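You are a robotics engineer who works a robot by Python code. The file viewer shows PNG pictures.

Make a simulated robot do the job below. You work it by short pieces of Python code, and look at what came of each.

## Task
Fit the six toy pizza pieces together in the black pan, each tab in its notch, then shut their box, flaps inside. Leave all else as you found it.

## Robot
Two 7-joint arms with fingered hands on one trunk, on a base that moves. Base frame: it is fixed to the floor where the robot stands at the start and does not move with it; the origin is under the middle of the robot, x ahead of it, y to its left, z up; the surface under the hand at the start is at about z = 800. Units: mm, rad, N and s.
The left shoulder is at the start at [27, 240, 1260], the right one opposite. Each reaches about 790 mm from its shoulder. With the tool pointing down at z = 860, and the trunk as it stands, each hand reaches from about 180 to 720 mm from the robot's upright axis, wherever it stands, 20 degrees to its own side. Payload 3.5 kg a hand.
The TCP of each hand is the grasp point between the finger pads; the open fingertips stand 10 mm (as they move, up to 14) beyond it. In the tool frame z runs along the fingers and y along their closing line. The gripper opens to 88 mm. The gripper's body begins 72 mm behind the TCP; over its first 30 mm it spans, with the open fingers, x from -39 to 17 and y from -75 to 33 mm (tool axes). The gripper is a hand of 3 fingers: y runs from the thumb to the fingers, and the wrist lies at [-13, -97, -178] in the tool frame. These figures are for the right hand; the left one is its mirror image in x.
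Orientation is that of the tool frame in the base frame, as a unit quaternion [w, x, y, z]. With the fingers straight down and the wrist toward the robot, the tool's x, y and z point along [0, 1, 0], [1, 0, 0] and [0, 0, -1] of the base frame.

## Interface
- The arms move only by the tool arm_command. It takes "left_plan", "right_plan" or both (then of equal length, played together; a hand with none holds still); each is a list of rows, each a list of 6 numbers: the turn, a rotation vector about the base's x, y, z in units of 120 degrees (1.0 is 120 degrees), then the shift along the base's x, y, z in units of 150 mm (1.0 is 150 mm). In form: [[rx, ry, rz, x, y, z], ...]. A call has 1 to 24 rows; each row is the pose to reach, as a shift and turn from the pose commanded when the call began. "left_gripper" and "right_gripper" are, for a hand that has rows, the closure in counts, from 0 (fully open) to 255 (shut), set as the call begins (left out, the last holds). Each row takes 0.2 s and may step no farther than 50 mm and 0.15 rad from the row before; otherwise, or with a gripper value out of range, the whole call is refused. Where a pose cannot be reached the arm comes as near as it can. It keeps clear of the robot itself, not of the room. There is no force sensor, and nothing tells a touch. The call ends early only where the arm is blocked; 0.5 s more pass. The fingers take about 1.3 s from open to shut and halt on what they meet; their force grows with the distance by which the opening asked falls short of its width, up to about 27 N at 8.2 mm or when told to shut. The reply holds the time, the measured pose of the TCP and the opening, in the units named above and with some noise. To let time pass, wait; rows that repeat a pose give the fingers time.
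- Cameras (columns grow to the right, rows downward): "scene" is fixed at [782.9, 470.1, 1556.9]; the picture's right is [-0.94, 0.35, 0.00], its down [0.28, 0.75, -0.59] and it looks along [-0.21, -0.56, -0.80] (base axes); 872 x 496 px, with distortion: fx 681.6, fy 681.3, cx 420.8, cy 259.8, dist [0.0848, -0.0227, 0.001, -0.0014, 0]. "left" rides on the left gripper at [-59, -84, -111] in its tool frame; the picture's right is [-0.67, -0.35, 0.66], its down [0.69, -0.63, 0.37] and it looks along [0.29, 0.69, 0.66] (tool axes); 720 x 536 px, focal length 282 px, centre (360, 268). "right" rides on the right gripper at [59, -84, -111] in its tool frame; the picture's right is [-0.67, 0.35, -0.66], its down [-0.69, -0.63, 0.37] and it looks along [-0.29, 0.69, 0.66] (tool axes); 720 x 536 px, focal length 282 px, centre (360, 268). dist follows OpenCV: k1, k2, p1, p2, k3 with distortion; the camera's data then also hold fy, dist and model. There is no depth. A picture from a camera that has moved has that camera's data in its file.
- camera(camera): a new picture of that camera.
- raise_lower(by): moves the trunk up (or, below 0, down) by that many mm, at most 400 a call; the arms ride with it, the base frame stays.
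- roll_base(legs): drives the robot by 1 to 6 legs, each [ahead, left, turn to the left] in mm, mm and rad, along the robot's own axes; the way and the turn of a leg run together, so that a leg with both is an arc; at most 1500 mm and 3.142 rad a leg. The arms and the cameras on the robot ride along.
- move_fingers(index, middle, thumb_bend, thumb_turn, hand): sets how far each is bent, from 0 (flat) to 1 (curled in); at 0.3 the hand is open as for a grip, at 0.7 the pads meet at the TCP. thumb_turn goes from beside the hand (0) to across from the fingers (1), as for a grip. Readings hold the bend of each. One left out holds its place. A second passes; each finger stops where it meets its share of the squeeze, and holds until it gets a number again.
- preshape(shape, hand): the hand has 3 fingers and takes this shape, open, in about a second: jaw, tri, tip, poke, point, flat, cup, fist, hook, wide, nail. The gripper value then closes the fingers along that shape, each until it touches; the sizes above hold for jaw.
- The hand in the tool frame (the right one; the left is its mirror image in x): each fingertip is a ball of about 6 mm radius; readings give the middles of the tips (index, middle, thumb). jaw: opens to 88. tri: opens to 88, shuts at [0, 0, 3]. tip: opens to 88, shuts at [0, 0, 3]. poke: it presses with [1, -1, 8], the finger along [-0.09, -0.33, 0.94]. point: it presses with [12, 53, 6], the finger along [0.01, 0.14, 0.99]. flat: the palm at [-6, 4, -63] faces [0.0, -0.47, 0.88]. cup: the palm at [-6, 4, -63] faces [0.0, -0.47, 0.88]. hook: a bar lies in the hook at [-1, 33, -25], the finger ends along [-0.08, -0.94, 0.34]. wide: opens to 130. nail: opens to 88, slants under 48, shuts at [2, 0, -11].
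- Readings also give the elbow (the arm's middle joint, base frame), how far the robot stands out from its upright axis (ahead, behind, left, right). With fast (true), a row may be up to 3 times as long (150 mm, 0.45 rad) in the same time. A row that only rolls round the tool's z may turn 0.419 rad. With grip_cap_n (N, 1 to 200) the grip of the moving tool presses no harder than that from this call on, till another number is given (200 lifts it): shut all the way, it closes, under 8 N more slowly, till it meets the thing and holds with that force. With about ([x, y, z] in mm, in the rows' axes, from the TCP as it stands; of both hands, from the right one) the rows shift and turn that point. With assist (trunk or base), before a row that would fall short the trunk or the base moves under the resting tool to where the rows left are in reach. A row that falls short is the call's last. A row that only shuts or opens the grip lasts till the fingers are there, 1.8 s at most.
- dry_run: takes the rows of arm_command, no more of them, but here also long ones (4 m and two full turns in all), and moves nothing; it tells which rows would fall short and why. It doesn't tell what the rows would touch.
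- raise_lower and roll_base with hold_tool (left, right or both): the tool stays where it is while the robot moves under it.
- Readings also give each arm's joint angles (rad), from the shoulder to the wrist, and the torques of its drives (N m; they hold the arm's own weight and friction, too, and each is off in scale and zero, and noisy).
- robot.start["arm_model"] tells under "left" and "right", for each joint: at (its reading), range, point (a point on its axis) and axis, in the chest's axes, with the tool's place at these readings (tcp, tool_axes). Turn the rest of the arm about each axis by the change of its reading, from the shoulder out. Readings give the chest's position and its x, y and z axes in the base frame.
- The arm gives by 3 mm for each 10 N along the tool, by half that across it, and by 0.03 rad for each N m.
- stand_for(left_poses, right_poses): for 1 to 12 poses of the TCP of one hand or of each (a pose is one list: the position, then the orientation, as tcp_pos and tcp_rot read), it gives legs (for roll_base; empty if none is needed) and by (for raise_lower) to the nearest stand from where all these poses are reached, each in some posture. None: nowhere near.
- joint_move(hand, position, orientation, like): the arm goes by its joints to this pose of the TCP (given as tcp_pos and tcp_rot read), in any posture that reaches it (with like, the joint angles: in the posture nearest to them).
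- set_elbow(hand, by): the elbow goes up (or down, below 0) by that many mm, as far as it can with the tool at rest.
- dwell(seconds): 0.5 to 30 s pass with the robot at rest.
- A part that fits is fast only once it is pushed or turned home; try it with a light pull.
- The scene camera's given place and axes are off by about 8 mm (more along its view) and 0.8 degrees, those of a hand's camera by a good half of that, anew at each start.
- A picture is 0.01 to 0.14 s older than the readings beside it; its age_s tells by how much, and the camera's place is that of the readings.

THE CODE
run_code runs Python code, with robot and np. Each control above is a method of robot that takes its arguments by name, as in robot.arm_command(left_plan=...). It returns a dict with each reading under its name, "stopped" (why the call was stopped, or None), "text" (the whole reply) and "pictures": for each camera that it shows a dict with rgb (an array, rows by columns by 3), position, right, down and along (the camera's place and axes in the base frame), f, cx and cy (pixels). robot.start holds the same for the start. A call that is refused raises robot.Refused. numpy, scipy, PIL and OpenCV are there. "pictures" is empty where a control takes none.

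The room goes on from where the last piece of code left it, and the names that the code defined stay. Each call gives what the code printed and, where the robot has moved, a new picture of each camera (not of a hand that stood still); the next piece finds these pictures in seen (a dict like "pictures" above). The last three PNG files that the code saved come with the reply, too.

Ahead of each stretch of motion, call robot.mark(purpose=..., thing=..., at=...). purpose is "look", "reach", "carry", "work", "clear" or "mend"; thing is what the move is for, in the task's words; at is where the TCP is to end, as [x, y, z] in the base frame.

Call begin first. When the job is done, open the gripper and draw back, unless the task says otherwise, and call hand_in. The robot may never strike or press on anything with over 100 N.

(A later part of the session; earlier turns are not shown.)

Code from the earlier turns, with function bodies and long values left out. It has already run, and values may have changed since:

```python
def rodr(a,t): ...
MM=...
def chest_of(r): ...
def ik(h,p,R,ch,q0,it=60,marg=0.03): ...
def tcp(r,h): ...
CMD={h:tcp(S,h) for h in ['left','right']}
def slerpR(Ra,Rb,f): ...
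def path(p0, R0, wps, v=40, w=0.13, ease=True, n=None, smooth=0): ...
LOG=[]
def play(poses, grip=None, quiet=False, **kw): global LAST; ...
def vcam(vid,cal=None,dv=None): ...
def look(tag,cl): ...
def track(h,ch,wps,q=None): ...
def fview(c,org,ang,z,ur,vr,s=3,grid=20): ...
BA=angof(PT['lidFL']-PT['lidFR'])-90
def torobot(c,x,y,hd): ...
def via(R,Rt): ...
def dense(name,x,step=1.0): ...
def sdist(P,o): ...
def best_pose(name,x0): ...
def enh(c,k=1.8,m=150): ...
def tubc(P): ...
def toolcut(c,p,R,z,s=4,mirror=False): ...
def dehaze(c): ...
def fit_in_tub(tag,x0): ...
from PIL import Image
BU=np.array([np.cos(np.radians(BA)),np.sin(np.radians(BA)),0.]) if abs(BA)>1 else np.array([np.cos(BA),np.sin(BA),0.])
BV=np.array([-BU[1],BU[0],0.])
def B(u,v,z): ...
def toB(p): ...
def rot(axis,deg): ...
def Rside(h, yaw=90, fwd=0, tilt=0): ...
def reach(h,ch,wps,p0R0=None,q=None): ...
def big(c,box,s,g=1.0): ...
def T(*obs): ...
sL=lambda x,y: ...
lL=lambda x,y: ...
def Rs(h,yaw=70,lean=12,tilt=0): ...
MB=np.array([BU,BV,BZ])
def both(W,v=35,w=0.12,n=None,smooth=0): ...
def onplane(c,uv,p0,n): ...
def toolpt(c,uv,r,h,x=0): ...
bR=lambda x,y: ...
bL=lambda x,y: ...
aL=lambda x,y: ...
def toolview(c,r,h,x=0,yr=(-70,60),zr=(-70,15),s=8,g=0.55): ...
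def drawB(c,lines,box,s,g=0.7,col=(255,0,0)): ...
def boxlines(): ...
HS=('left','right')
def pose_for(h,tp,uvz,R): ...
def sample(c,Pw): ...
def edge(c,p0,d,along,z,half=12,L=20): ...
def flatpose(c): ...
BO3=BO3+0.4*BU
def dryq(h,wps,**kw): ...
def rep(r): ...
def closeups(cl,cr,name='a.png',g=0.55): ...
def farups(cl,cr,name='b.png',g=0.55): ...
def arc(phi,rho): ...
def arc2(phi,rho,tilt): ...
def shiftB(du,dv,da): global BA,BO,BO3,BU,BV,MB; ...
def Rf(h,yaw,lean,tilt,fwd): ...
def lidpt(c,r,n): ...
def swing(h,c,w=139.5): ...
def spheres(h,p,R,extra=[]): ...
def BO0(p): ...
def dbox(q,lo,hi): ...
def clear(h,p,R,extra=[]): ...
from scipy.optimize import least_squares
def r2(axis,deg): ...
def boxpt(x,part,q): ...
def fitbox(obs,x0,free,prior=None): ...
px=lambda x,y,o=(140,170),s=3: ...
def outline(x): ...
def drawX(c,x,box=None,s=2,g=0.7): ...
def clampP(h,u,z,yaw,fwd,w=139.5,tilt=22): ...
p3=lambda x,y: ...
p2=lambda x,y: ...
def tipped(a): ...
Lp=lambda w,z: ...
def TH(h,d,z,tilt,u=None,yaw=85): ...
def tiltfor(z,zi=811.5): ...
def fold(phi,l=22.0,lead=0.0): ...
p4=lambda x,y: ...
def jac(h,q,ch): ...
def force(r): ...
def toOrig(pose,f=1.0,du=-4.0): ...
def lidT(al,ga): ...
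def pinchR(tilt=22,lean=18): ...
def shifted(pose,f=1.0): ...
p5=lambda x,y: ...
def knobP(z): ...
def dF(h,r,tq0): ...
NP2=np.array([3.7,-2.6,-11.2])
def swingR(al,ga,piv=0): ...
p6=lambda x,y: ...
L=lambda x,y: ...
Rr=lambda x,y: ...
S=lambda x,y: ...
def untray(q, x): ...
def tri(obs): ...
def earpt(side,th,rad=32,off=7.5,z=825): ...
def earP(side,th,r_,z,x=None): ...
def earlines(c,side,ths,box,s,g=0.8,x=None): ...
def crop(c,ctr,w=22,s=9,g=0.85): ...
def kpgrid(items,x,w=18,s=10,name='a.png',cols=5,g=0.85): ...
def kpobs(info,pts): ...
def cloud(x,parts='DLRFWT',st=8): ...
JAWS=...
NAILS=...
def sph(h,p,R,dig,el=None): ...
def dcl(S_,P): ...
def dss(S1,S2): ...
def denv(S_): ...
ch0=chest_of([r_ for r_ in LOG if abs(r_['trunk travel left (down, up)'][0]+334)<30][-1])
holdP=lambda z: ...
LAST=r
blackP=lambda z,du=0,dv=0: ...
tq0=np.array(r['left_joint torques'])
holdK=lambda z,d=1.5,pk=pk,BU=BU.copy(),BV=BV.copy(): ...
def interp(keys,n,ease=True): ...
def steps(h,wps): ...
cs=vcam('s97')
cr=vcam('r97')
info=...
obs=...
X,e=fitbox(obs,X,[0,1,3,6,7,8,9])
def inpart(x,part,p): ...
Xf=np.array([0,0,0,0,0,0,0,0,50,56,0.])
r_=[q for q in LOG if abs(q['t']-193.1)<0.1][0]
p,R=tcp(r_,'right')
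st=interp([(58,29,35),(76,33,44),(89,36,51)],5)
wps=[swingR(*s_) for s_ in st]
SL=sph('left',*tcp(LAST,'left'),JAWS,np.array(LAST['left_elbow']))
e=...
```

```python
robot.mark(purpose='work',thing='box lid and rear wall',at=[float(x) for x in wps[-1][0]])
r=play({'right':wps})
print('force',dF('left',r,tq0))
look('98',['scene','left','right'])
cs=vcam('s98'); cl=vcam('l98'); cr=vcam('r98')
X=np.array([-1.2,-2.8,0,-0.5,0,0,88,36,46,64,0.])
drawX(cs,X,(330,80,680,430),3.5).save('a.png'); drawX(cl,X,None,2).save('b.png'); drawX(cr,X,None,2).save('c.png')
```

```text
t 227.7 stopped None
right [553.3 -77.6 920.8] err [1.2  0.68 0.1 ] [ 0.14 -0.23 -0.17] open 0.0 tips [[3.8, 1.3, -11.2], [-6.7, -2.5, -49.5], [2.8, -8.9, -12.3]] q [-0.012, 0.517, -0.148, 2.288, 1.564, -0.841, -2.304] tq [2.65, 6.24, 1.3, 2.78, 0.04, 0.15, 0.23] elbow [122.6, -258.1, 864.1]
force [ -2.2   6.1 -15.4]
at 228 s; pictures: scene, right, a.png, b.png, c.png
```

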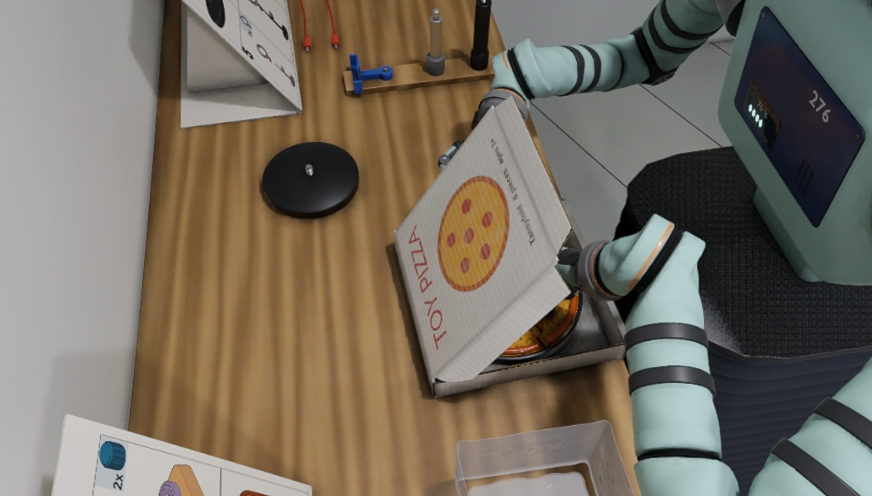

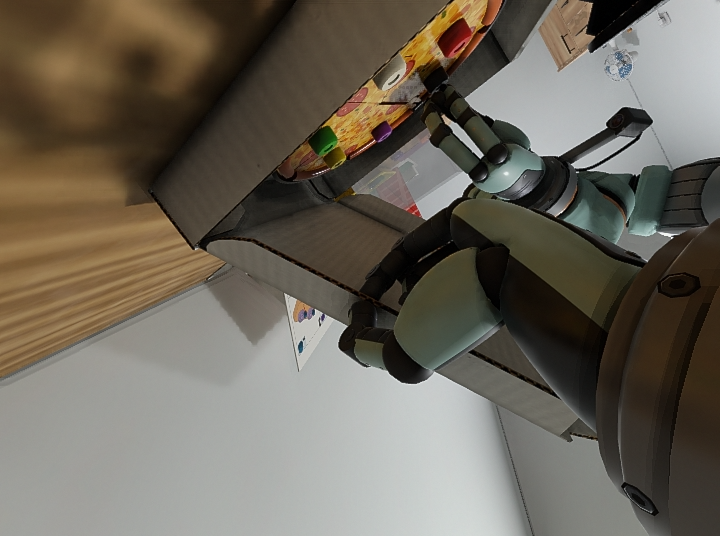

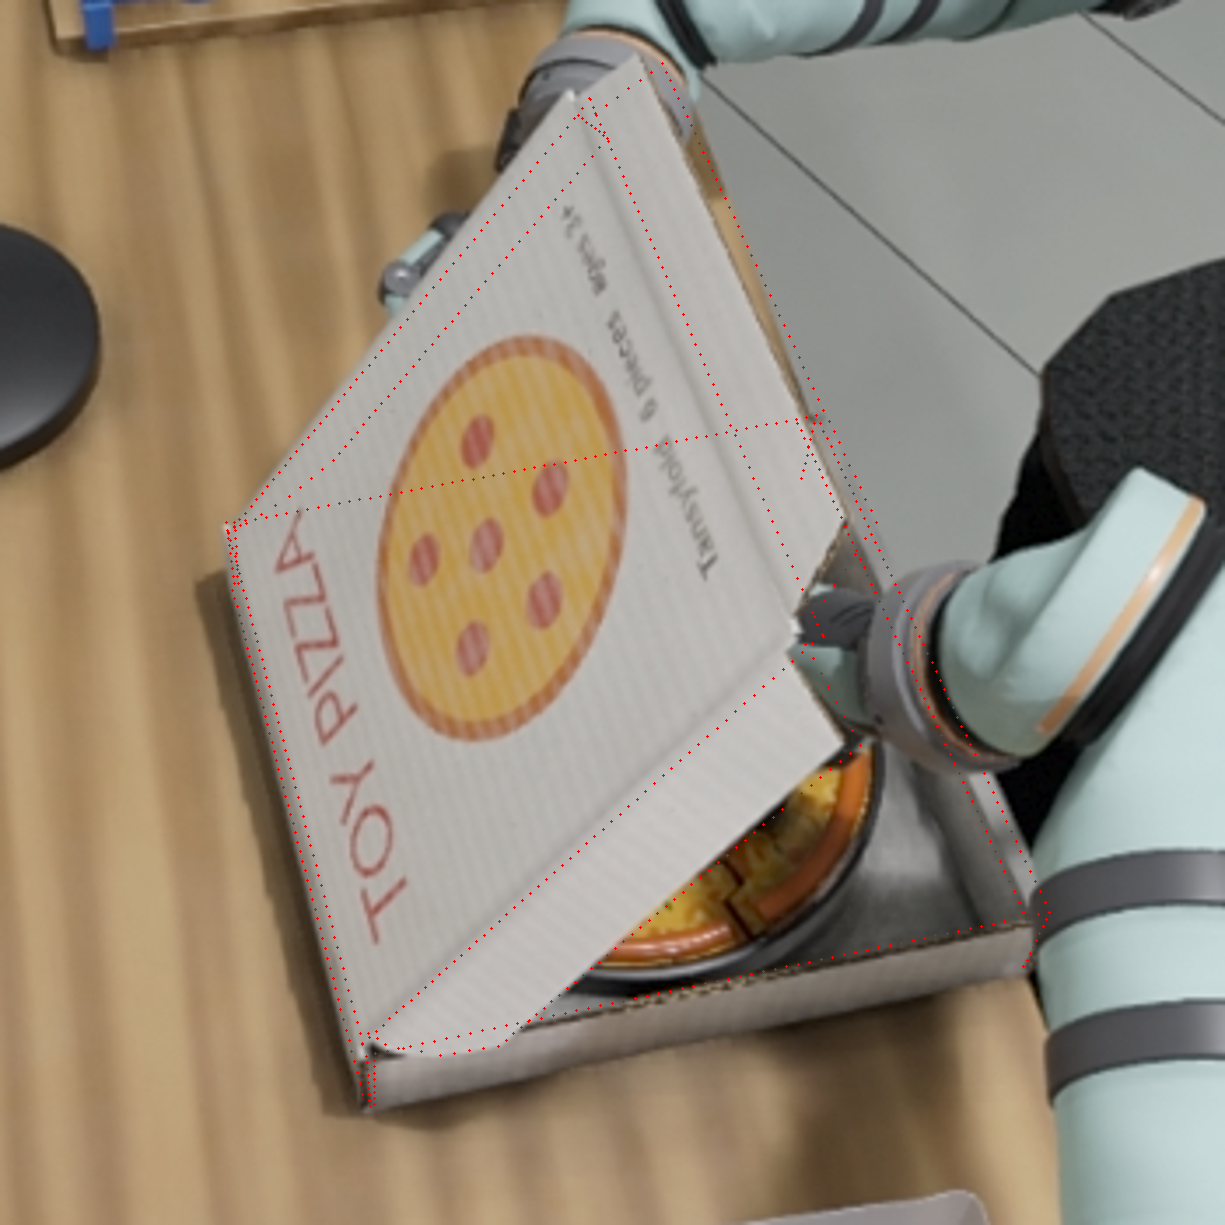

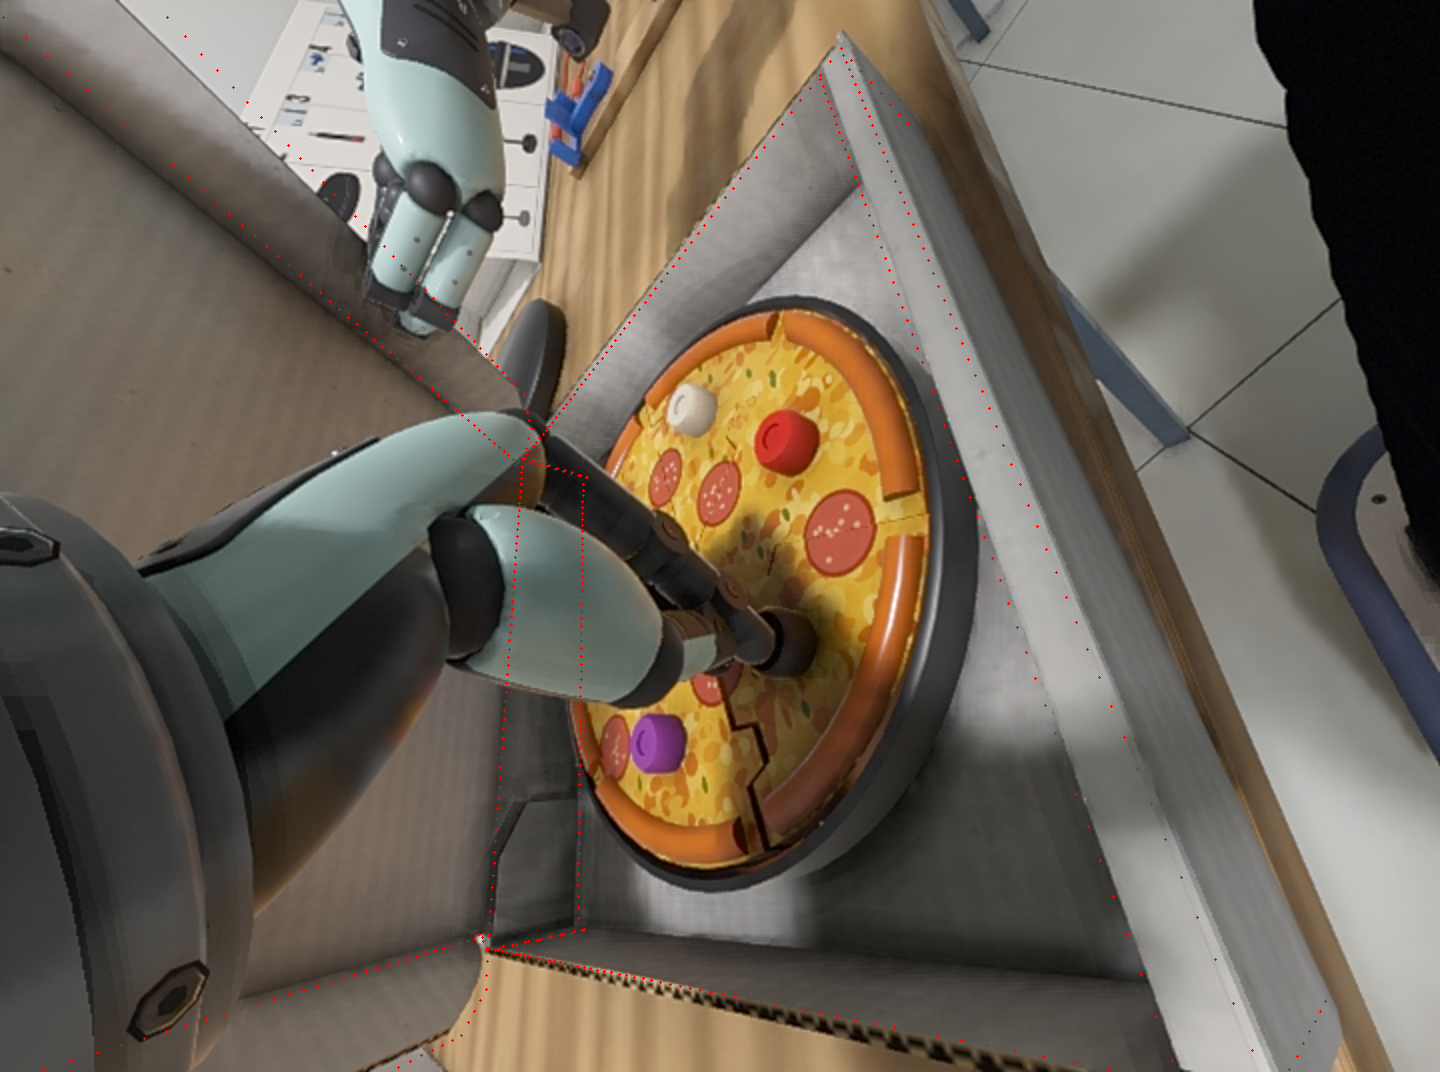

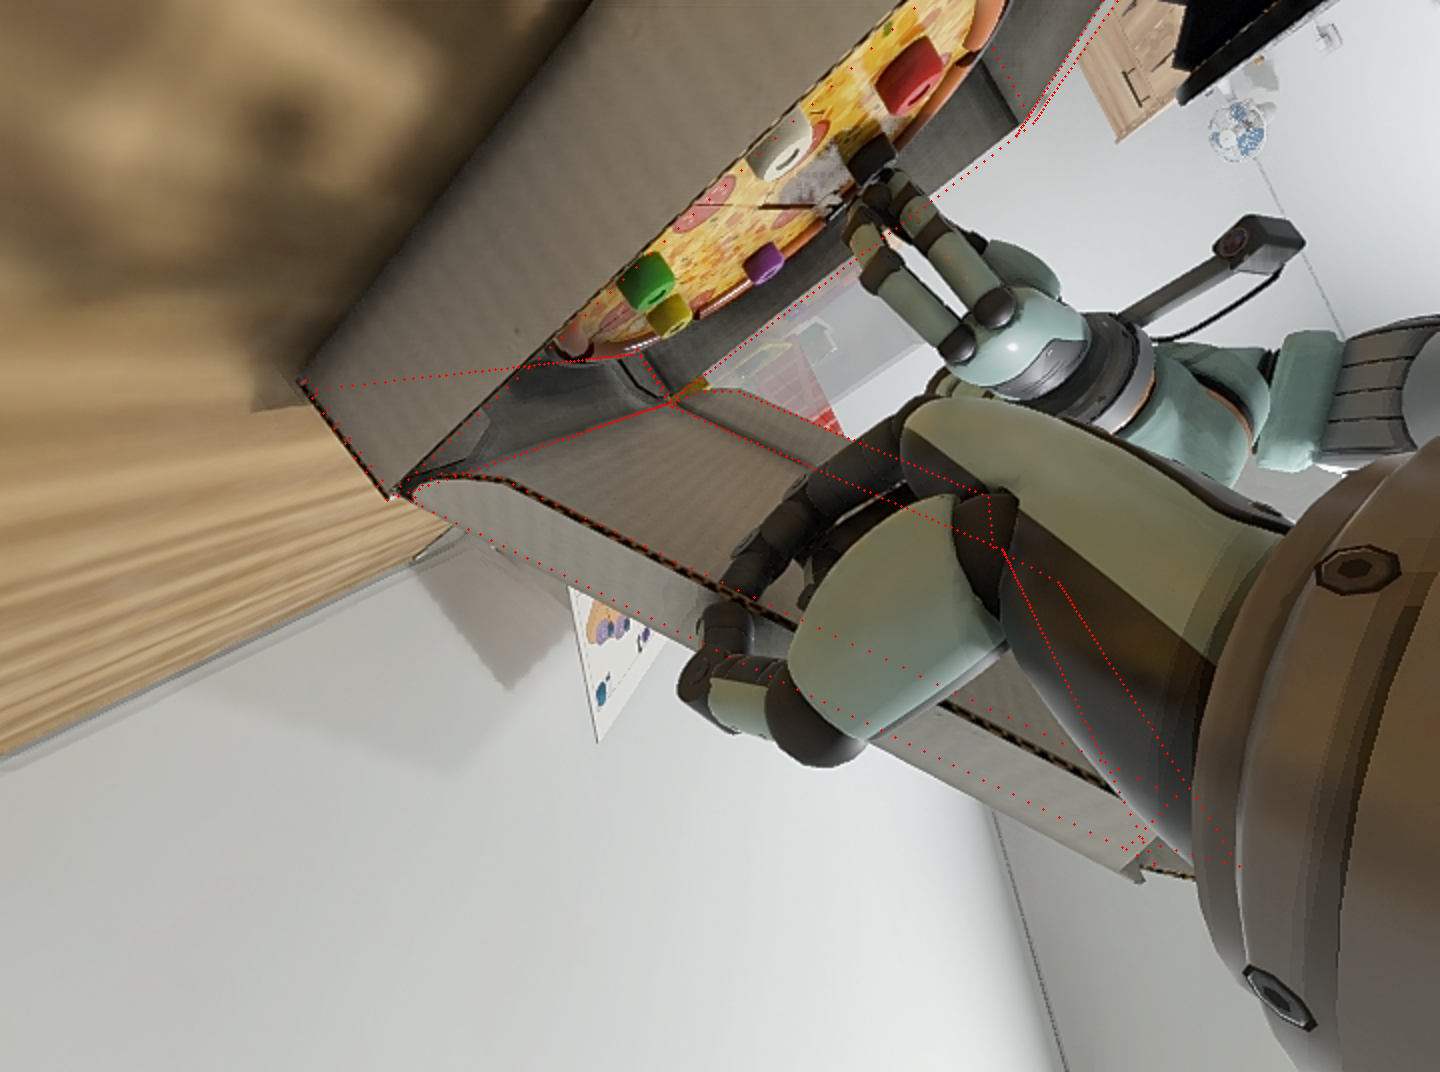

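```python
def linkframes(h,q,ch):
    m=MM[h]; R=ch[1].copy(); t=ch[0].copy(); pts=[];axs=[];Rl=[]
    for i in range(7):
        pts.append(R@m['pt'][i]+t); axs.append(R@m['ax'][i])
        Ri=rodr(m['ax'][i],q[i]-m['at'][i]); t=t+R@(m['pt'][i]-Ri@m['pt'][i]); R=R@Ri; Rl.append(R.copy())
    return np.array(pts)/1000,np.array(axs),Rl
def regr(h,r):
    pts,axs,Rl=linkframes(h,np.array(r[h+'_joint angles']),chest_of(r)); Y=np.zeros((7,21)); g=np.array([0,0,9.81])
    for j in range(7):
        for k in range(j,7):
            Y[j,3*k:3*k+3]=np.cross(g,axs[j])@Rl[k]
    return Y
def fitgrav(h,rs):
    Ys=np.array([regr(h,r) for r in rs]); Tq=np.array([r[h+'_joint torques'] for r in rs]); sig=np.array([.5,.5,.35,.35,.08,.08,.04])
    def f(x): return np.r_[(((Ys@x[:21])*(1+x[21:28])+x[28:35]-Tq)/sig).ravel(),x[21:28]/0.05,x[28:35]/sig/1.5,x[:21]*0.01]
    s=least_squares(f,np.zeros(35),loss='cauchy'); x=s.x
    print(h,len(rs),'mad',np.median(np.abs((Ys@x[:21])*(1+x[21:28])+x[28:35]-Tq),axis=0).round(3))
    return x
GM={h:fitgrav(h,[r_ for r_ in LOG if h+'_joint torques' in r_]) for h in HS}
def force(h,r,tp=(0,0,0)):
    x=GM[h]; res=(np.array(r[h+'_joint torques'])-x[28:35])/(1+x[21:28])-regr(h,r)@x[:21]
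    pts,axs,_=linkframes(h,np.array(r[h+'_joint angles']),chest_of(r)); p,R=tcp(r,h); c=(p+R@np.array(tp,float))/1000
    J=np.array([np.cross(axs[j],c-pts[j]) for j in range(7)]); sig=np.array([.5,.5,.35,.35,.08,.08,.04])
    F=np.linalg.lstsq(J/sig[:,None],res/sig,rcond=None)[0]
    return (MB@F).round(1),(MB@np.sqrt(np.diag(np.linalg.inv((J/sig[:,None]).T@(J/sig[:,None]))))).round(1),(res-J@F).round(2)
for r_ in LOG[-22:]:
    print(r_['t'],'R',force('right',r_,NP2)[0],'L',force('left',r_)[0])
print(force('right',LAST,NP2))
```

```text
left 115 mad [0.15 0.41 0.17 0.12 0.05 0.03 0.02]
right 115 mad [0.29 0.42 0.12 0.22 0.04 0.06 0.03]
175.6 R [ 0.  -0.1  0.3] L [-0.1  0.1 -0.7]
176.9 R [0.1 0.  0.4] L [-0.4  0.5  1.1]
179.4 R [-0.9 -1.9 -1.4] L [-0.1 -0.4 -0.4]
181.3 R [ 1.1 -1.6 -1.8] L [ 0.2 -0.2 -0.3]
182.8 R [ 0.6 -1.5 -1.7] L [-0. -0.  0.]
184.7 R [-0.  -0.9 -2.8] L [-0.6  0.4  1.4]
186.2 R [-1.9 -1.1 -1.9] L [-1.3 -0.1 -4.5]
189.1 R [1.1 0.9 4.7] L [  0.9   0.9 -16.6]
193.1 R [-0.   0.1 -2.9] L [-3.1  1.5 -8.5]
197.1 R [-0.3  0.2 -3.4] L [-0.9  0.5  0.7]
199.0 R [-0.4  0.1 -3.1] L [ 0.4 -0.2 -1.1]
203.6 R [-2.8  0.4 -3.4] L [ 1.5 -3.4 -1.1]
207.8 R [ 0.6  1.1 -4. ] L [ 0.1 -0.1 -0.1]
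212.6 R [-0.5  0.2 -3.4] L [-1.1  1.4  0.2]
216.0 R [ 1.2 -1.6 -2.5] L [-0.3 -0.2  0.3]
219.0 R [ 0.5 -1.4 -1.5] L [ 0.2 -0.4 -0.5]
219.9 R [-2.9 -0.4 -1.1] L [  3.8  -4.4 -22.1]
221.3 R [ 1.3 -1.4 -2.5] L [-0.  -0.1  0.3]
222.6 R [ 1.8 -1.  -2.8] L [-0.2  0.1  0.8]
223.8 R [-1.6 -2.  -1.1] L [ -3.9   3.2 -22.6]
226.4 R [-1.6 -0.9 -0.1] L [  0.5   2.7 -25.3]
227.7 R [-0.4 -1.  -1.9] L [  0.2   1.3 -25.4]
(array([-0.4, -1. , -1.9]), array([1.4, 1.2, 0.5]), array([-0.12,  0.33, -0.02, -0.37,  0.07,  0.07,  0.04]))
at 228 s; pictures: none, as the robot has not moved
```

```python
X=np.array([-1.2,-2.0,0,-0.5,0,0,87,35.5,47,64,0.])
def lidF(x):
    o=boxpt(x,'D',(43,0,0)); es=boxpt(x,'D',(44,0,0))-o; ev=boxpt(x,'D',(43,1,0))-o; en=o-boxpt(x,'D',(43,0,1))
    return o,np.array([es,ev,en]).T
TJ=np.array([0,-50.,1.])
JAWO=[((5,49,2),6),((-9,50,3),6),((0,-50,1),6),((7,52,-13),7.5),((-10,53,-13),7.5),((9,53,-33),9),((-12,54,-33),9),((0,-50,-17),8),((0,-47,-35),9),((0,38,-52),11)]
def leftF(x,phi,d=20,s=105,over=0,lift=0,tilt=19,psi=40):
    o,M=lidF(x); f=np.radians(phi); t=np.radians(tilt)
    c=o+M@np.array([s,110.5+d*np.cos(f)+7.5*np.sin(f)-over,-d*np.sin(f)+7.5*np.cos(f)+lift])
    y=M@np.array([0,-np.cos(t),np.sin(t)]); z=M@np.array([0,-np.sin(t),-np.cos(t)]); R=np.array([np.cross(y,z),y,z]).T
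    R2=rot(y,psi)@R
    if (-R2[:,2])@M[:,0]<0: R2=rot(y,-psi)@R
    return (c-R2@TJ,R2)
w0=leftF(X,47,23,over=-5,lift=4); print(toB(w0[0]),(MB@w0[1]).round(2))
p0,R0=CMD['left']; Rm=lambda f:slerpR(R0,w0[1],f)
way=[(p0+np.array([0,0,24.]),R0),(B(-165,120,868),Rm(0.1)),(B(-135,172,915),Rm(0.35)),(B(-75,182,955),Rm(0.7)),(B(-25,150,975),Rm(0.95))]
A=path(p0,R0,way,v=36,w=0.11); print(len(A))
Pc=cloud(X); SR=sph('right',*tcp(LAST,'right'),NAILS,np.array(LAST['right_elbow']))
Bq=path(A[-1][0],A[-1][1],[leftF(X,47,23,over=-22,lift=22),w0],n=5)
tr=track('left',chest_of(LAST),A+Bq,LAST['left_joint angles'])
for i,(w,(e,q,el)) in enumerate(zip(A+Bq,tr)):
    S_=sph('left',*w,JAWS if i<len(A) else JAWO,el); print(i,toB(w[0]).round(),e,q,toB(el).round(),denv(S_),dcl(S_,{k:Pc[k] for k in 'DFLT'}),dss(S_,SR))
```

```text
[-44.24  88.02 936.54] [[ 0.93  0.27 -0.27]
 [ 0.2  -0.95 -0.25]
 [-0.32  0.17 -0.93]]
10
0 [-158.   40.  851.] 0.0 [ 1.04  0.75 -1.28  2.44  0.95 -1.61  1.19] [-151.  396. 1004.] {'tub': 53, 'table': 40} {'D': 51, 'F': 45, 'L': 37, 'T': 55} 98
1 [-160.   70.  860.] 0.001 [ 0.13 -0.03 -0.46  2.48  1.04 -2.31  0.29] [-393.  250.  831.] {'tub': 88, 'table': 49} {'D': 49, 'F': 51, 'L': 26, 'T': 35} 127
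2 [-164.  105.  866.] 0.069 [ 0.05 -0.37 -0.19  2.48  1.19 -2.64  0.09] [-418.  162.  852.] {'tub': 66, 'table': 55} {'D': 60, 'F': 65, 'L': 32, 'T': 16} 162
3 [-157.  133.  880.] 0.089 [ 0.21 -0.07 -0.08  2.48  1.77 -2.83  0.58] [-365.  247.  833.] {'tub': 48, 'table': 70} {'D': 60, 'F': 71, 'L': 31, 'T': 31} 187
4 [-143.  157.  902.] 0.045 [ 0.31  0.19  0.    2.48  1.99 -2.68  0.7 ] [-325.  321.  844.] {'tub': 36, 'table': 64} {'D': 44, 'F': 62, 'L': 15, 'T': 61} 208
5 [-124.  174.  923.] 0.0 [ 0.38  0.36  0.07  2.43  2.09 -2.52  0.69] [-296.  365.  864.] {'tub': 30, 'table': 53} {'D': 39, 'F': 58, 'L': 13, 'T': 88} 224
6 [-95. 179. 942.] 0.0 [ 0.5   0.42  0.11  2.27  2.22 -2.48  0.68] [-261.  376.  884.] {'tub': 38, 'table': 47} {'D': 36, 'F': 65, 'L': 15, 'T': 108} 234
7 [-66. 176. 959.] 0.001 [ 0.6   0.45  0.11  2.1   2.3  -2.46  0.66] [-232.  376.  902.] {'tub': 24, 'table': 55} {'D': 39, 'F': 81, 'L': 35, 'T': 121} 240
8 [-38. 158. 970.] 0.001 [ 0.71  0.42  0.09  1.93  2.31 -2.45  0.65] [-204.  358.  916.] {'tub': 7, 'table': 68} {'D': 44, 'F': 90, 'L': 44, 'T': 124} 235
9 [-25. 150. 975.] 0.0 [ 0.76  0.4   0.09  1.85  2.32 -2.45  0.63] [-193.  350.  923.] {'tub': 1, 'table': 75} {'D': 49, 'F': 98, 'L': 48, 'T': 127} 234
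10 [-26. 141. 969.] 0.0 [ 0.75  0.37  0.08  1.85  2.29 -2.45  0.63] [-195.  340.  919.] {'tub': -1, 'table': 71} {'D': 48, 'F': 100, 'L': 50, 'T': 126} 198
11 [-27. 124. 959.] 0.0 [ 0.74  0.31  0.07  1.84  2.23 -2.45  0.61] [-198.  324.  911.] {'tub': -6, 'table': 63} {'D': 41, 'F': 101, 'L': 51, 'T': 116} 180
12 [-29. 108. 948.] 0.0 [ 0.73  0.25  0.06  1.83  2.18 -2.45  0.6 ] [-203.  307.  904.] {'tub': -11, 'table': 56} {'D': 34, 'F': 90, 'L': 36, 'T': 99} 162
13 [-39.  94. 940.] 0.0 [ 0.71  0.2   0.04  1.87  2.13 -2.45  0.6 ] [-212.  296.  895.] {'tub': -11, 'table': 47} {'D': 21, 'F': 72, 'L': 17, 'T': 87} 144
14 [-44.  88. 937.] 0.001 [ 0.69  0.18  0.03  1.88  2.11 -2.45  0.6 ] [-217.  290.  892.] {'tub': -9, 'table': 44} {'D': 15, 'F': 65, 'L': 8, 'T': 82} 136
at 228 s; pictures: none, as the robot has not moved
```

```python
print(sorted({(round(r_['trunk travel left (down, up)'][0]),tuple(np.round(r_['chest position'])),round(r_['chest axes'][0][2],2),tuple(np.round(r_['robot x, y, heading'],1))) for r_ in LOG if 'chest position' in r_})[-12:])
hd=np.array([np.cos(-0.192),np.sin(-0.192),0])
chL=chest_of(LAST)
def chest_at(up,back):
    f=min(up/120,1); p=chL[0]+(ch0[0]-chL[0])*f+np.array([0,0,max(up-120,0)])-back*hd
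    return (p,slerpR(chL[1],ch0[1],f))
def carry(h,pose,q,seq):
    for up,back in seq:
        q,e=ik(h,pose[0],pose[1],chest_at(up,back),np.array(q),20)
    return q,e
# right hand: pinch pose for any lid state, flap angle and pivot, from the present one
pR,RR0=tcp(LAST,'right'); Xn=X.copy(); cR=pR+RR0@NP2
def partF(x,part):
    o=boxpt(x,part,(0,0,0)); return o,np.array([boxpt(x,part,e)-o for e in np.eye(3)]).T
oR,MR=partF(Xn,'R'); cRl=MR.T@(cR-oR); RRl=MR.T@RR0; print(cRl.round(1),RRl.round(2))
def rightF(x,piv=0,follow=1.0,over=0):
    o,M=partF(x,'R'); c=o+M@cRl
    x2=np.array(x,float); x2[9]=Xn[9]+follow*(x[9]-Xn[9]); R=partF(x2,'R')[1]@RRl; R=rot(R[:,1],piv)@R
    return (c+over*lidF(x)[1][:,1]-R@NP2,R)
def XS(al,be,pl,pr,pf=0): 
    x=X.copy(); x[6:11]=[al,180-be-al,pl,pr,pf]; return x
for up,back in [(120,0),(120,150),(60,150),(0,150),(120,80),(200,100)]:
    seq=[(up*t,0) for t in np.linspace(0,1,8)]+[(up,back*t) for t in np.linspace(0,1,8)]; c_=chest_at(up,back)
    qL,eL=carry('left',way[0],LAST['left_joint angles'],seq); qR,eR_=carry('right',(pR,RR0),LAST['right_joint angles'],seq)
    print('== up',up,'back',back,qL.round(2),qR.round(2),round(eL,3),round(eR_,3))
    Ls=A+Bq+[leftF(XS(87,57,92,92),92),leftF(XS(88,34,92,92),92),leftF(XS(88,14,92,92),92)]
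    tr=track('left',c_,Ls,qL)
    for i in (2,5,9,14,15,16,17):
        e,q,el=tr[i]; print('  L',i,e,q,toB(el).round(),denv(sph('left',*Ls[i],JAWS if i<10 else JAWO,el)))
    Rs_=[rightF(XS(87,57,92,92),8),rightF(XS(88,34,92,92),24)]
    for w,(e,q,el),x in zip(Rs_,track('right',c_,Rs_,qR),[XS(87,57,92,92),XS(88,34,92,92)]):
        S_=sph('right',*w,NAILS,el); print('  R',e,q,toB(el).round(),denv(S_),dcl(S_[len(NAILS):],cloud(x,'DRT')),dcl(S_[2:len(NAILS)],cloud(x,'DT',4)))
```

```text
[(-214, (np.float64(178.0), np.float64(123.0), np.float64(1136.0)), -0.16, (np.float64(157.8), np.float64(127.1), np.float64(-0.2))), (-214, (np.float64(178.0), np.float64(124.0), np.float64(1136.0)), -0.16, (np.float64(157.8), np.float64(127.1), np.float64(-0.2))), (-214, (np.float64(178.0), np.float64(124.0), np.float64(1136.0)), -0.16, (np.float64(157.9), np.float64(127.1), np.float64(-0.2))), (-214, (np.float64(179.0), np.float64(123.0), np.float64(1136.0)), -0.16, (np.float64(157.8), np.float64(127.1), np.float64(-0.2))), (-214, (np.float64(179.0), np.float64(123.0), np.float64(1137.0)), -0.16, (np.float64(157.8), np.float64(127.1), np.float64(-0.2))), (-214, (np.float64(179.0), np.float64(123.0), np.float64(1138.0)), -0.16, (np.float64(157.8), np.float64(127.1), np.float64(-0.2))), (-214, (np.float64(179.0), np.float64(124.0), np.float64(1136.0)), -0.16, (np.float64(157.8), np.float64(127.1), np.float64(-0.2))), (-214, (np.float64(179.0), np.float64(125.0), np.float64(1136.0)), -0.16, (np.float64(157.8), np.float64(127.1), np.float64(-0.2))), (-214, (np.float64(179.0), np.float64(126.0), np.float64(1136.0)), -0.16, (np.float64(157.8), np.float64(127.1), np.float64(-0.2))), (-214, (np.float64(180.0), np.float64(123.0), np.float64(1137.0)), -0.16, (np.float64(157.8), np.float64(127.1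), np.float64(-0.2))), (-214, (np.float64(180.0), np.float64(123.0), np.float64(1138.0)), -0.16, (np.float64(157.8), np.float64(127.1), np.float64(-0.2))), (-214, (np.float64(180.0), np.float64(125.0), np.float64(1136.0)), -0.16, (np.float64(157.8), np.float64(127.1), np.float64(-0.2)))]
[ 146.9 -135.3    2.2] [[-0.87 -0.05 -0.5 ]
 [-0.5   0.09  0.86]
 [ 0.    1.   -0.1 ]]
== up 120 back 0 [ 0.8   0.67 -1.46  2.08  0.57 -1.18  0.97] [-0.1   0.35 -0.22  1.81  1.9  -0.86 -2.95] 0.0 0.0
  L 2 0.001 [ 0.78  0.92 -1.46  2.21  0.55 -0.99  0.9 ] [-231.  464. 1126.] {'tub': 66, 'table': 55}
  L 5 0.0 [ 1.17  1.26 -1.72  2.17  1.04 -0.37  0.38] [-226.  506. 1253.] {'tub': 30}
  L 9 0.0 [ 1.19  1.08 -1.47  1.61  2.62 -0.81 -0.74] [-188.  466. 1238.] {'tub': 77}
  L 14 0.001 [ 1.18  0.91 -1.53  1.59  2.52 -0.66 -0.72] [-167.  430. 1210.] {'tub': 76}
  L 15 0.0 [ 1.19  0.88 -1.57  1.62  2.46 -0.57 -0.69] [-162.  420. 1208.] {'tub': 85}
  L 16 0.0 [ 1.49  0.82 -2.15  1.9   2.01  0.32 -0.85] [-139.  389. 1266.] {'tub': 61, 'table': 77}
  L 17 0.0 [ 1.42  0.69 -2.3   1.94  2.03  0.88 -1.46] [-132.  362. 1231.] {'tub': 27, 'table': 41}
  R 0.001 [-0.26  0.08 -0.24  1.9   1.5  -0.48 -2.74] [-536. -212.  964.] {'table': 43} {'D': 46, 'R': 18, 'T': 39} {'D': 12, 'T': 70}
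  R 0.088 [-0.31 -0.37  0.19  1.78  1.77 -1.17 -2.97] [-525.  -92.  982.] {'table': -9} {'D': 32, 'R': 1, 'T': 18} {'D': 13, 'T': 34}
== up 120 back 150 [ 1.07  0.6  -1.48  1.58  0.87 -0.75  0.6 ] [ 0.37  0.14  0.04  1.23  1.88 -1.13 -2.97] 0.0 0.0
  L 2 0.001 [ 1.08  0.82 -1.52  1.71  0.95 -0.61  0.48] [-319.  425. 1171.] {'tub': 66, 'table': 55}
  L 5 0.0 [ 1.21  1.   -1.56  1.56  2.13 -0.54 -0.58] [-326.  459. 1229.] {'tub': 30}
  L 9 0.005 [ 1.31  0.39 -1.17  0.2   2.83 -1.63 -0.84] [-275.  285. 1196.] {'tub': 77}
  L 14 0.011 [ 1.26  0.3  -1.23  0.25  2.82 -1.47 -0.87] [-283.  262. 1174.] {'tub': 76}
  L 15 0.0 [ 1.23  0.36 -1.27  0.46  2.76 -1.32 -0.84] [-284.  283. 1169.] {'tub': 85}
  L 16 0.0 [ 1.08  0.67 -1.35  1.21  2.34 -0.56 -1.06] [-308.  386. 1157.] {'tub': 61, 'table': 77}
  L 17 0.0 [ 0.94  0.7  -1.38  1.38  2.01 -0.13 -1.31] [-332.  407. 1125.] {'tub': 27, 'table': 41}
  R 0.001 [ 0.22 -0.09  0.07  1.42  1.52 -0.66 -2.78] [-536. -168.  968.] {'table': 43} {'D': 46, 'R': 18, 'T': 39} {'D': 12, 'T': 70}
  R 0.096 [ 0.26 -0.37  0.53  1.37  1.59 -1.14 -2.97] [-533.  -96.  984.] {'table': -9} {'D': 32, 'R': 1, 'T': 18} {'D': 13, 'T': 34}
== up 60 back 150 [ 1.13  0.7  -1.34  1.8   0.99 -0.97  0.64] [ 0.38  0.38 -0.18  1.53  1.88 -0.89 -2.74] 0.0 0.0
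  L 2 0.001 [ 1.1   0.93 -1.34  1.91  1.09 -0.83  0.49] [-315.  447. 1121.] {'tub': 66, 'table': 55}
  L 5 0.0 [ 1.2   1.13 -1.32  1.74  1.98 -0.74 -0.3 ] [-331.  485. 1176.] {'tub': 30}
  L 9 0.0 [ 1.34  0.71 -1.15  0.8   2.72 -1.45 -0.6 ] [-268.  371. 1158.] {'tub': 77}
  L 14 0.0 [ 1.3   0.61 -1.18  0.84  2.65 -1.3  -0.61] [-266.  346. 1136.] {'tub': 76}
  L 15 0.0 [ 1.29  0.61 -1.2   0.92  2.59 -1.2  -0.6 ] [-268.  347. 1132.] {'tub': 85}
  L 16 0.0 [ 1.16  0.82 -1.27  1.46  2.09 -0.59 -0.72] [-295.  416. 1122.] {'tub': 61, 'table': 77}
  L 17 0.0 [ 1.03  0.85 -1.32  1.64  1.19 -0.23 -0.37] [-319.  436. 1093.] {'tub': 27, 'table': 41}
  R 0.0 [ 0.25  0.12 -0.15  1.7   1.15 -0.52 -2.2 ] [-531. -225.  903.] {'table': 43} {'D': 46, 'R': 18, 'T': 39} {'D': 12, 'T': 70}
  R 0.0 [ 0.15  0.03 -0.09  1.59  1.78 -0.54 -2.97] [-561. -201.  896.] {'table': -9} {'D': 32, 'R': 1, 'T': 18} {'D': 13, 'T': 34}
== up 0 back 150 [ 1.19  0.77 -1.18  1.96  1.14 -1.18  0.69] [ 0.43  0.47 -0.16  1.76  1.74 -0.89 -2.44] 0.0 0.0
  L 2 0.001 [ 1.13  1.   -1.14  2.07  1.25 -1.05  0.53] [-308.  460. 1068.] {'tub': 66, 'table': 55}
  L 5 0.0 [ 1.18  1.21 -1.04  1.86  1.97 -0.97 -0.1 ] [-331.  499. 1115.] {'tub': 30}
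  L 9 0.0 [ 1.39  0.83 -0.99  1.01  2.62 -1.51 -0.38] [-261.  397. 1111.] {'tub': 77}
  L 14 0.001 [ 1.35  0.74 -1.03  1.08  2.52 -1.35 -0.37] [-256.  375. 1088.] {'tub': 76}
  L 15 0.0 [ 1.34  0.73 -1.04  1.15  2.46 -1.27 -0.35] [-257.  374. 1083.] {'tub': 85}
  L 16 0.0 [ 1.18  0.9  -1.06  1.63  1.92 -0.78 -0.41] [-289.  433. 1064.] {'tub': 61, 'table': 77}
  L 17 0.0 [ 1.    0.92 -1.06  1.84  1.22 -0.5  -0.26] [-318.  454. 1028.] {'tub': 27, 'table': 41}
  R 0.0 [ 0.31  0.1  -0.1   1.92  0.94 -0.73 -1.85] [-514. -220.  839.] {'table': 43} {'D': 46, 'R': 18, 'T': 39} {'D': 12, 'T': 70}
  R 0.001 [ 0.21  0.29 -0.28  1.85  1.2  -0.29 -2.26] [-546. -271.  842.] {'table': -9} {'D': 32, 'R': 1, 'T': 18} {'D': 13, 'T': 34}
== up 120 back 80 [ 0.94  0.66 -1.45  1.84  0.7  -0.95  0.81] [ 0.15  0.32 -0.2   1.54  1.96 -0.9  -2.96] 0.0 0.0
  L 2 0.001 [ 0.93  0.88 -1.46  1.97  0.74 -0.79  0.71] [-278.  448. 1150.] {'tub': 66, 'table': 55}
  L 5 0.0 [ 1.37  1.12 -1.87  1.87  1.8  -0.25 -0.32] [-265.  471. 1273.] {'tub': 30}
  L 9 0.0 [ 1.21  0.85 -1.38  1.15  2.75 -1.1  -0.76] [-235.  416. 1214.] {'tub': 77}
  L 14 0.001 [ 1.19  0.71 -1.41  1.13  2.69 -0.97 -0.77] [-227.  383. 1188.] {'tub': 76}
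  L 15 0.0 [ 1.19  0.7  -1.44  1.18  2.64 -0.88 -0.76] [-226.  378. 1186.] {'tub': 85}
  L 16 0.0 [ 1.15  0.83 -1.59  1.58  2.15 -0.24 -0.91] [-242.  418. 1190.] {'tub': 61, 'table': 77}
  L 17 0.0 [ 1.29  0.76 -2.01  1.68  1.97  0.47 -1.24] [-226.  392. 1207.] {'tub': 27, 'table': 41}
  R 0.0 [ 0.01  0.11 -0.22  1.68  1.49 -0.42 -2.67] [-534. -224.  958.] {'table': 43} {'D': 46, 'R': 18, 'T': 39} {'D': 12, 'T': 70}
  R 0.077 [-0.02 -0.37  0.33  1.58  1.68 -1.12 -2.97] [-533.  -96.  974.] {'table': -9} {'D': 32, 'R': 1, 'T': 18} {'D': 13, 'T': 34}
== up 200 back 100 [ 0.91  0.53 -1.55  1.52  0.55 -0.68  0.75] [ 0.31 -0.25  0.6   1.2   1.59 -1.64 -2.97] 0.0 0.174
  L 2 0.001 [ 0.91  0.74 -1.58  1.66  0.57 -0.55  0.69] [-293.  417. 1200.] {'tub': 66, 'table': 55}
  L 5 0.0 [ 1.44  0.83 -2.23  1.58  0.88  0.2   0.51] [-242.  404. 1334.] {'tub': 30}
  L 9 0.0 [ 1.47  0.46 -2.54  0.7   0.32  1.23  1.05] [-221.  306. 1300.] {'tub': 77}
  L 14 0.0 [ 1.38  0.31 -2.5   0.59  0.36  1.16  1.11] [-230.  271. 1262.] {'tub': 76}
  L 15 0.0 [ 1.4   0.3  -2.48  0.68  0.4   1.06  1.1 ] [-228.  265. 1267.] {'tub': 85}
  L 16 0.0 [ 1.28  0.58 -2.04  1.22  0.65  0.37  0.48] [-236.  346. 1263.] {'tub': 61, 'table': 77}
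  L 17 0.0 [ 0.8   0.63 -1.45  1.31  0.54  0.09 -0.06] [-309.  396. 1163.] {'tub': 27, 'table': 41}
  R 0.08 [ 0.17 -0.37  0.47  1.36  1.51 -1.06 -2.97] [-504.  -99. 1059.] {'table': 43} {'D': 46, 'R': 18, 'T': 39} {'D': 12, 'T': 70}
  R 0.236 [ 0.18 -0.37  0.6   1.3   1.64 -1.28 -2.97] [-505. -101. 1058.] {'table': -9} {'D': 32, 'R': 1, 'T': 18} {'D': 13, 'T': 34}
at 228 s; pictures: none, as the robot has not moved
```

```python
p0,R0=CMD['left']
A=[(p0+np.array([0,0,dz]),R0) for dz in (5,11,24)]
robot.mark(purpose='clear',thing='black knob',at=[float(x) for x in A[-1][0]])
r=play({'left':A})
print('R force',force('right',r,NP2)[0])
look('99',['scene','left','right'])
cs=vcam('s99'); cl=vcam('l99'); cr=vcam('r99')
drawX(cs,X,(330,80,680,430),3.5).save('a.png'); big(cl,(180,100,560,500),3,0.55).save('b.png')
```

```text
t 228.8 stopped None
left [477.9  88.6 854.4] err [-0.15  1.32 -0.93] [-0.09  0.27  0.07] open 0.0 tips [[-4.2, -5.1, -0.3], [9.0, 0.3, 2.4], [2.6, 1.8, 0.3]] q [1.056, 0.747, -1.274, 2.459, 0.976, -1.632, 1.204] tq [5.79, 3.84, 5.43, 2.59, -0.61, -0.09, 0.05] elbow [532.5, 438.2, 1004.9]
R force [-0.1 -0.6 -1.7]
at 229 s; pictures: scene, left, a.png, b.png
```

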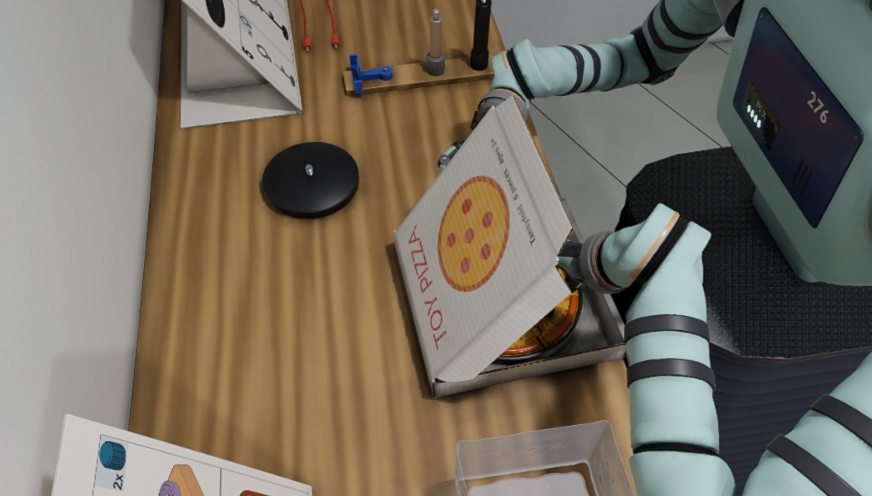

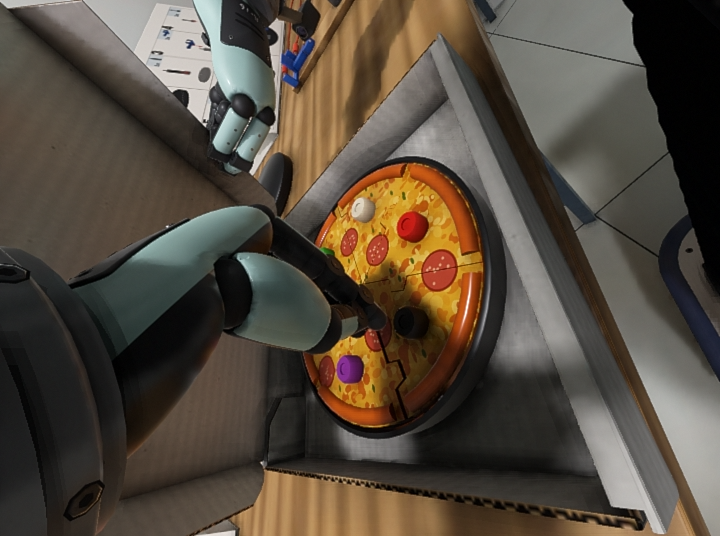

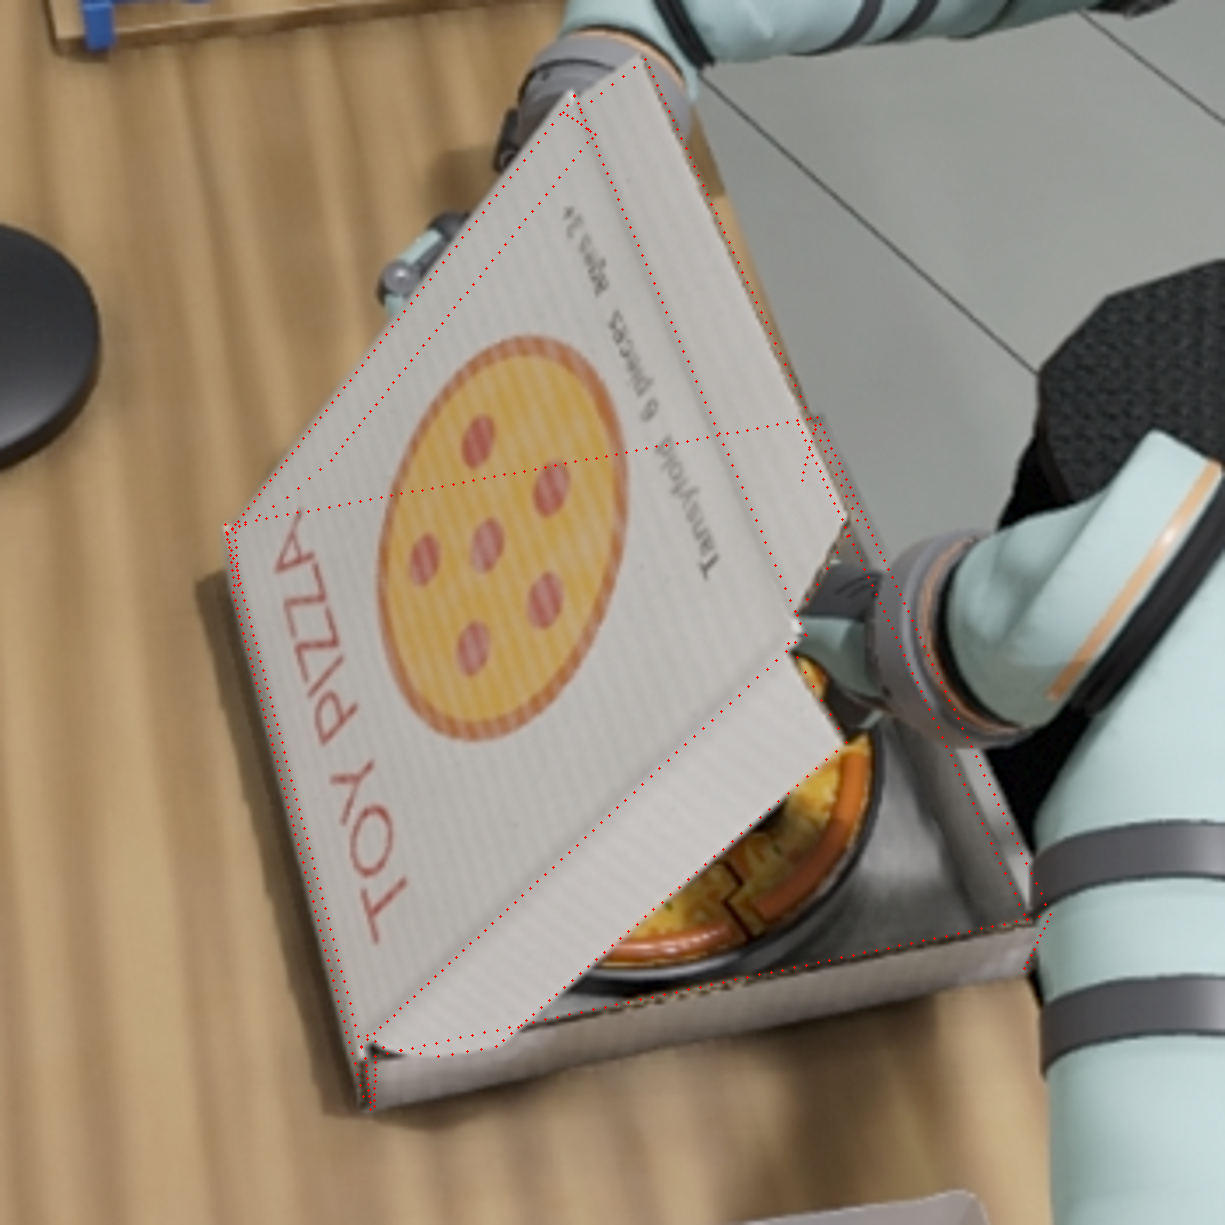

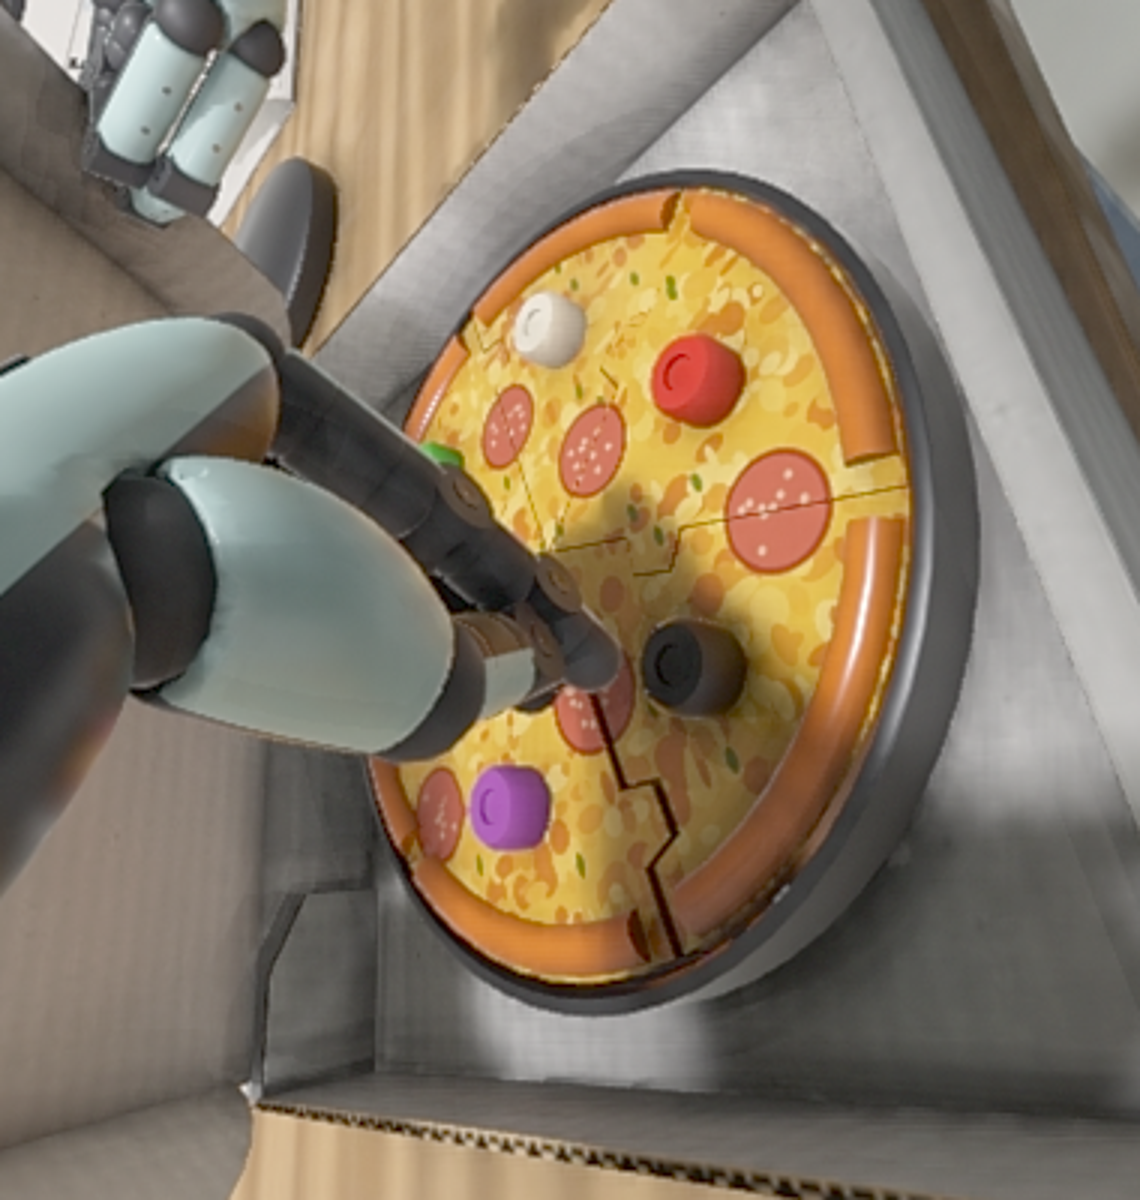

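```python
p,R=tcp(LAST,'left'); tips=[toB(p+R@np.array(t_)) for t_ in LAST['left_fingertips']]; print(np.round(tips,1))
p0,R0=CMD['left']; ix=tips[0]
kn=np.array([-160.8,39.6])
mv=lambda du,dv,z:(p0+(kn[0]+du-ix[0])*BU+(kn[1]+dv-ix[1])*BV+np.array([0,0,z-ix[2]]),R0)
A=[mv(-2.5,0,842),mv(-2.5,0,836.6),mv(0,0.5,836.6),mv(2.0,1.0,836.6),mv(2.0,1.0,841),mv(0,3,853)]
robot.mark(purpose='mend',thing='black pizza piece',at=[float(x) for x in A[3][0]])
r=play({'left':A})
look('100',['scene','left','right'])
cs=vcam('s100'); cl=vcam('l100'); cr=vcam('r100')
W_=Image.new('RGB',(2000,1000))
for i,c in enumerate((vcam('l99'),cl)):
    im=fview(c,BO3,BA,819.9,(-220,-20),(-100,100),s=5,grid=20); W_.paste(Image.fromarray((255*(im/255.)**0.5).astype(np.uint8)),(1000*i,0))
W_.save('a.png')
```

```text
[[-164.    44.2  853.8]
 [-149.5   44.7  853.9]
 [-155.    40.6  854.6]]
t 230.4 stopped None
left [481.   85.8 853.2] err [-0.02  0.48 -1.29] [-0.09  0.27  0.07] open 0.0 tips [[-4.2, -5.1, -0.3], [9.4, 1.8, 3.4], [2.6, 1.8, 0.3]] q [1.054, 0.745, -1.271, 2.447, 0.972, -1.62, 1.192] tq [5.84, 4.75, 6.08, 2.02, -0.47, -0.05, 0.05] elbow [532.5, 438.2, 1004.9]
at 230 s; pictures: scene, a.png
```

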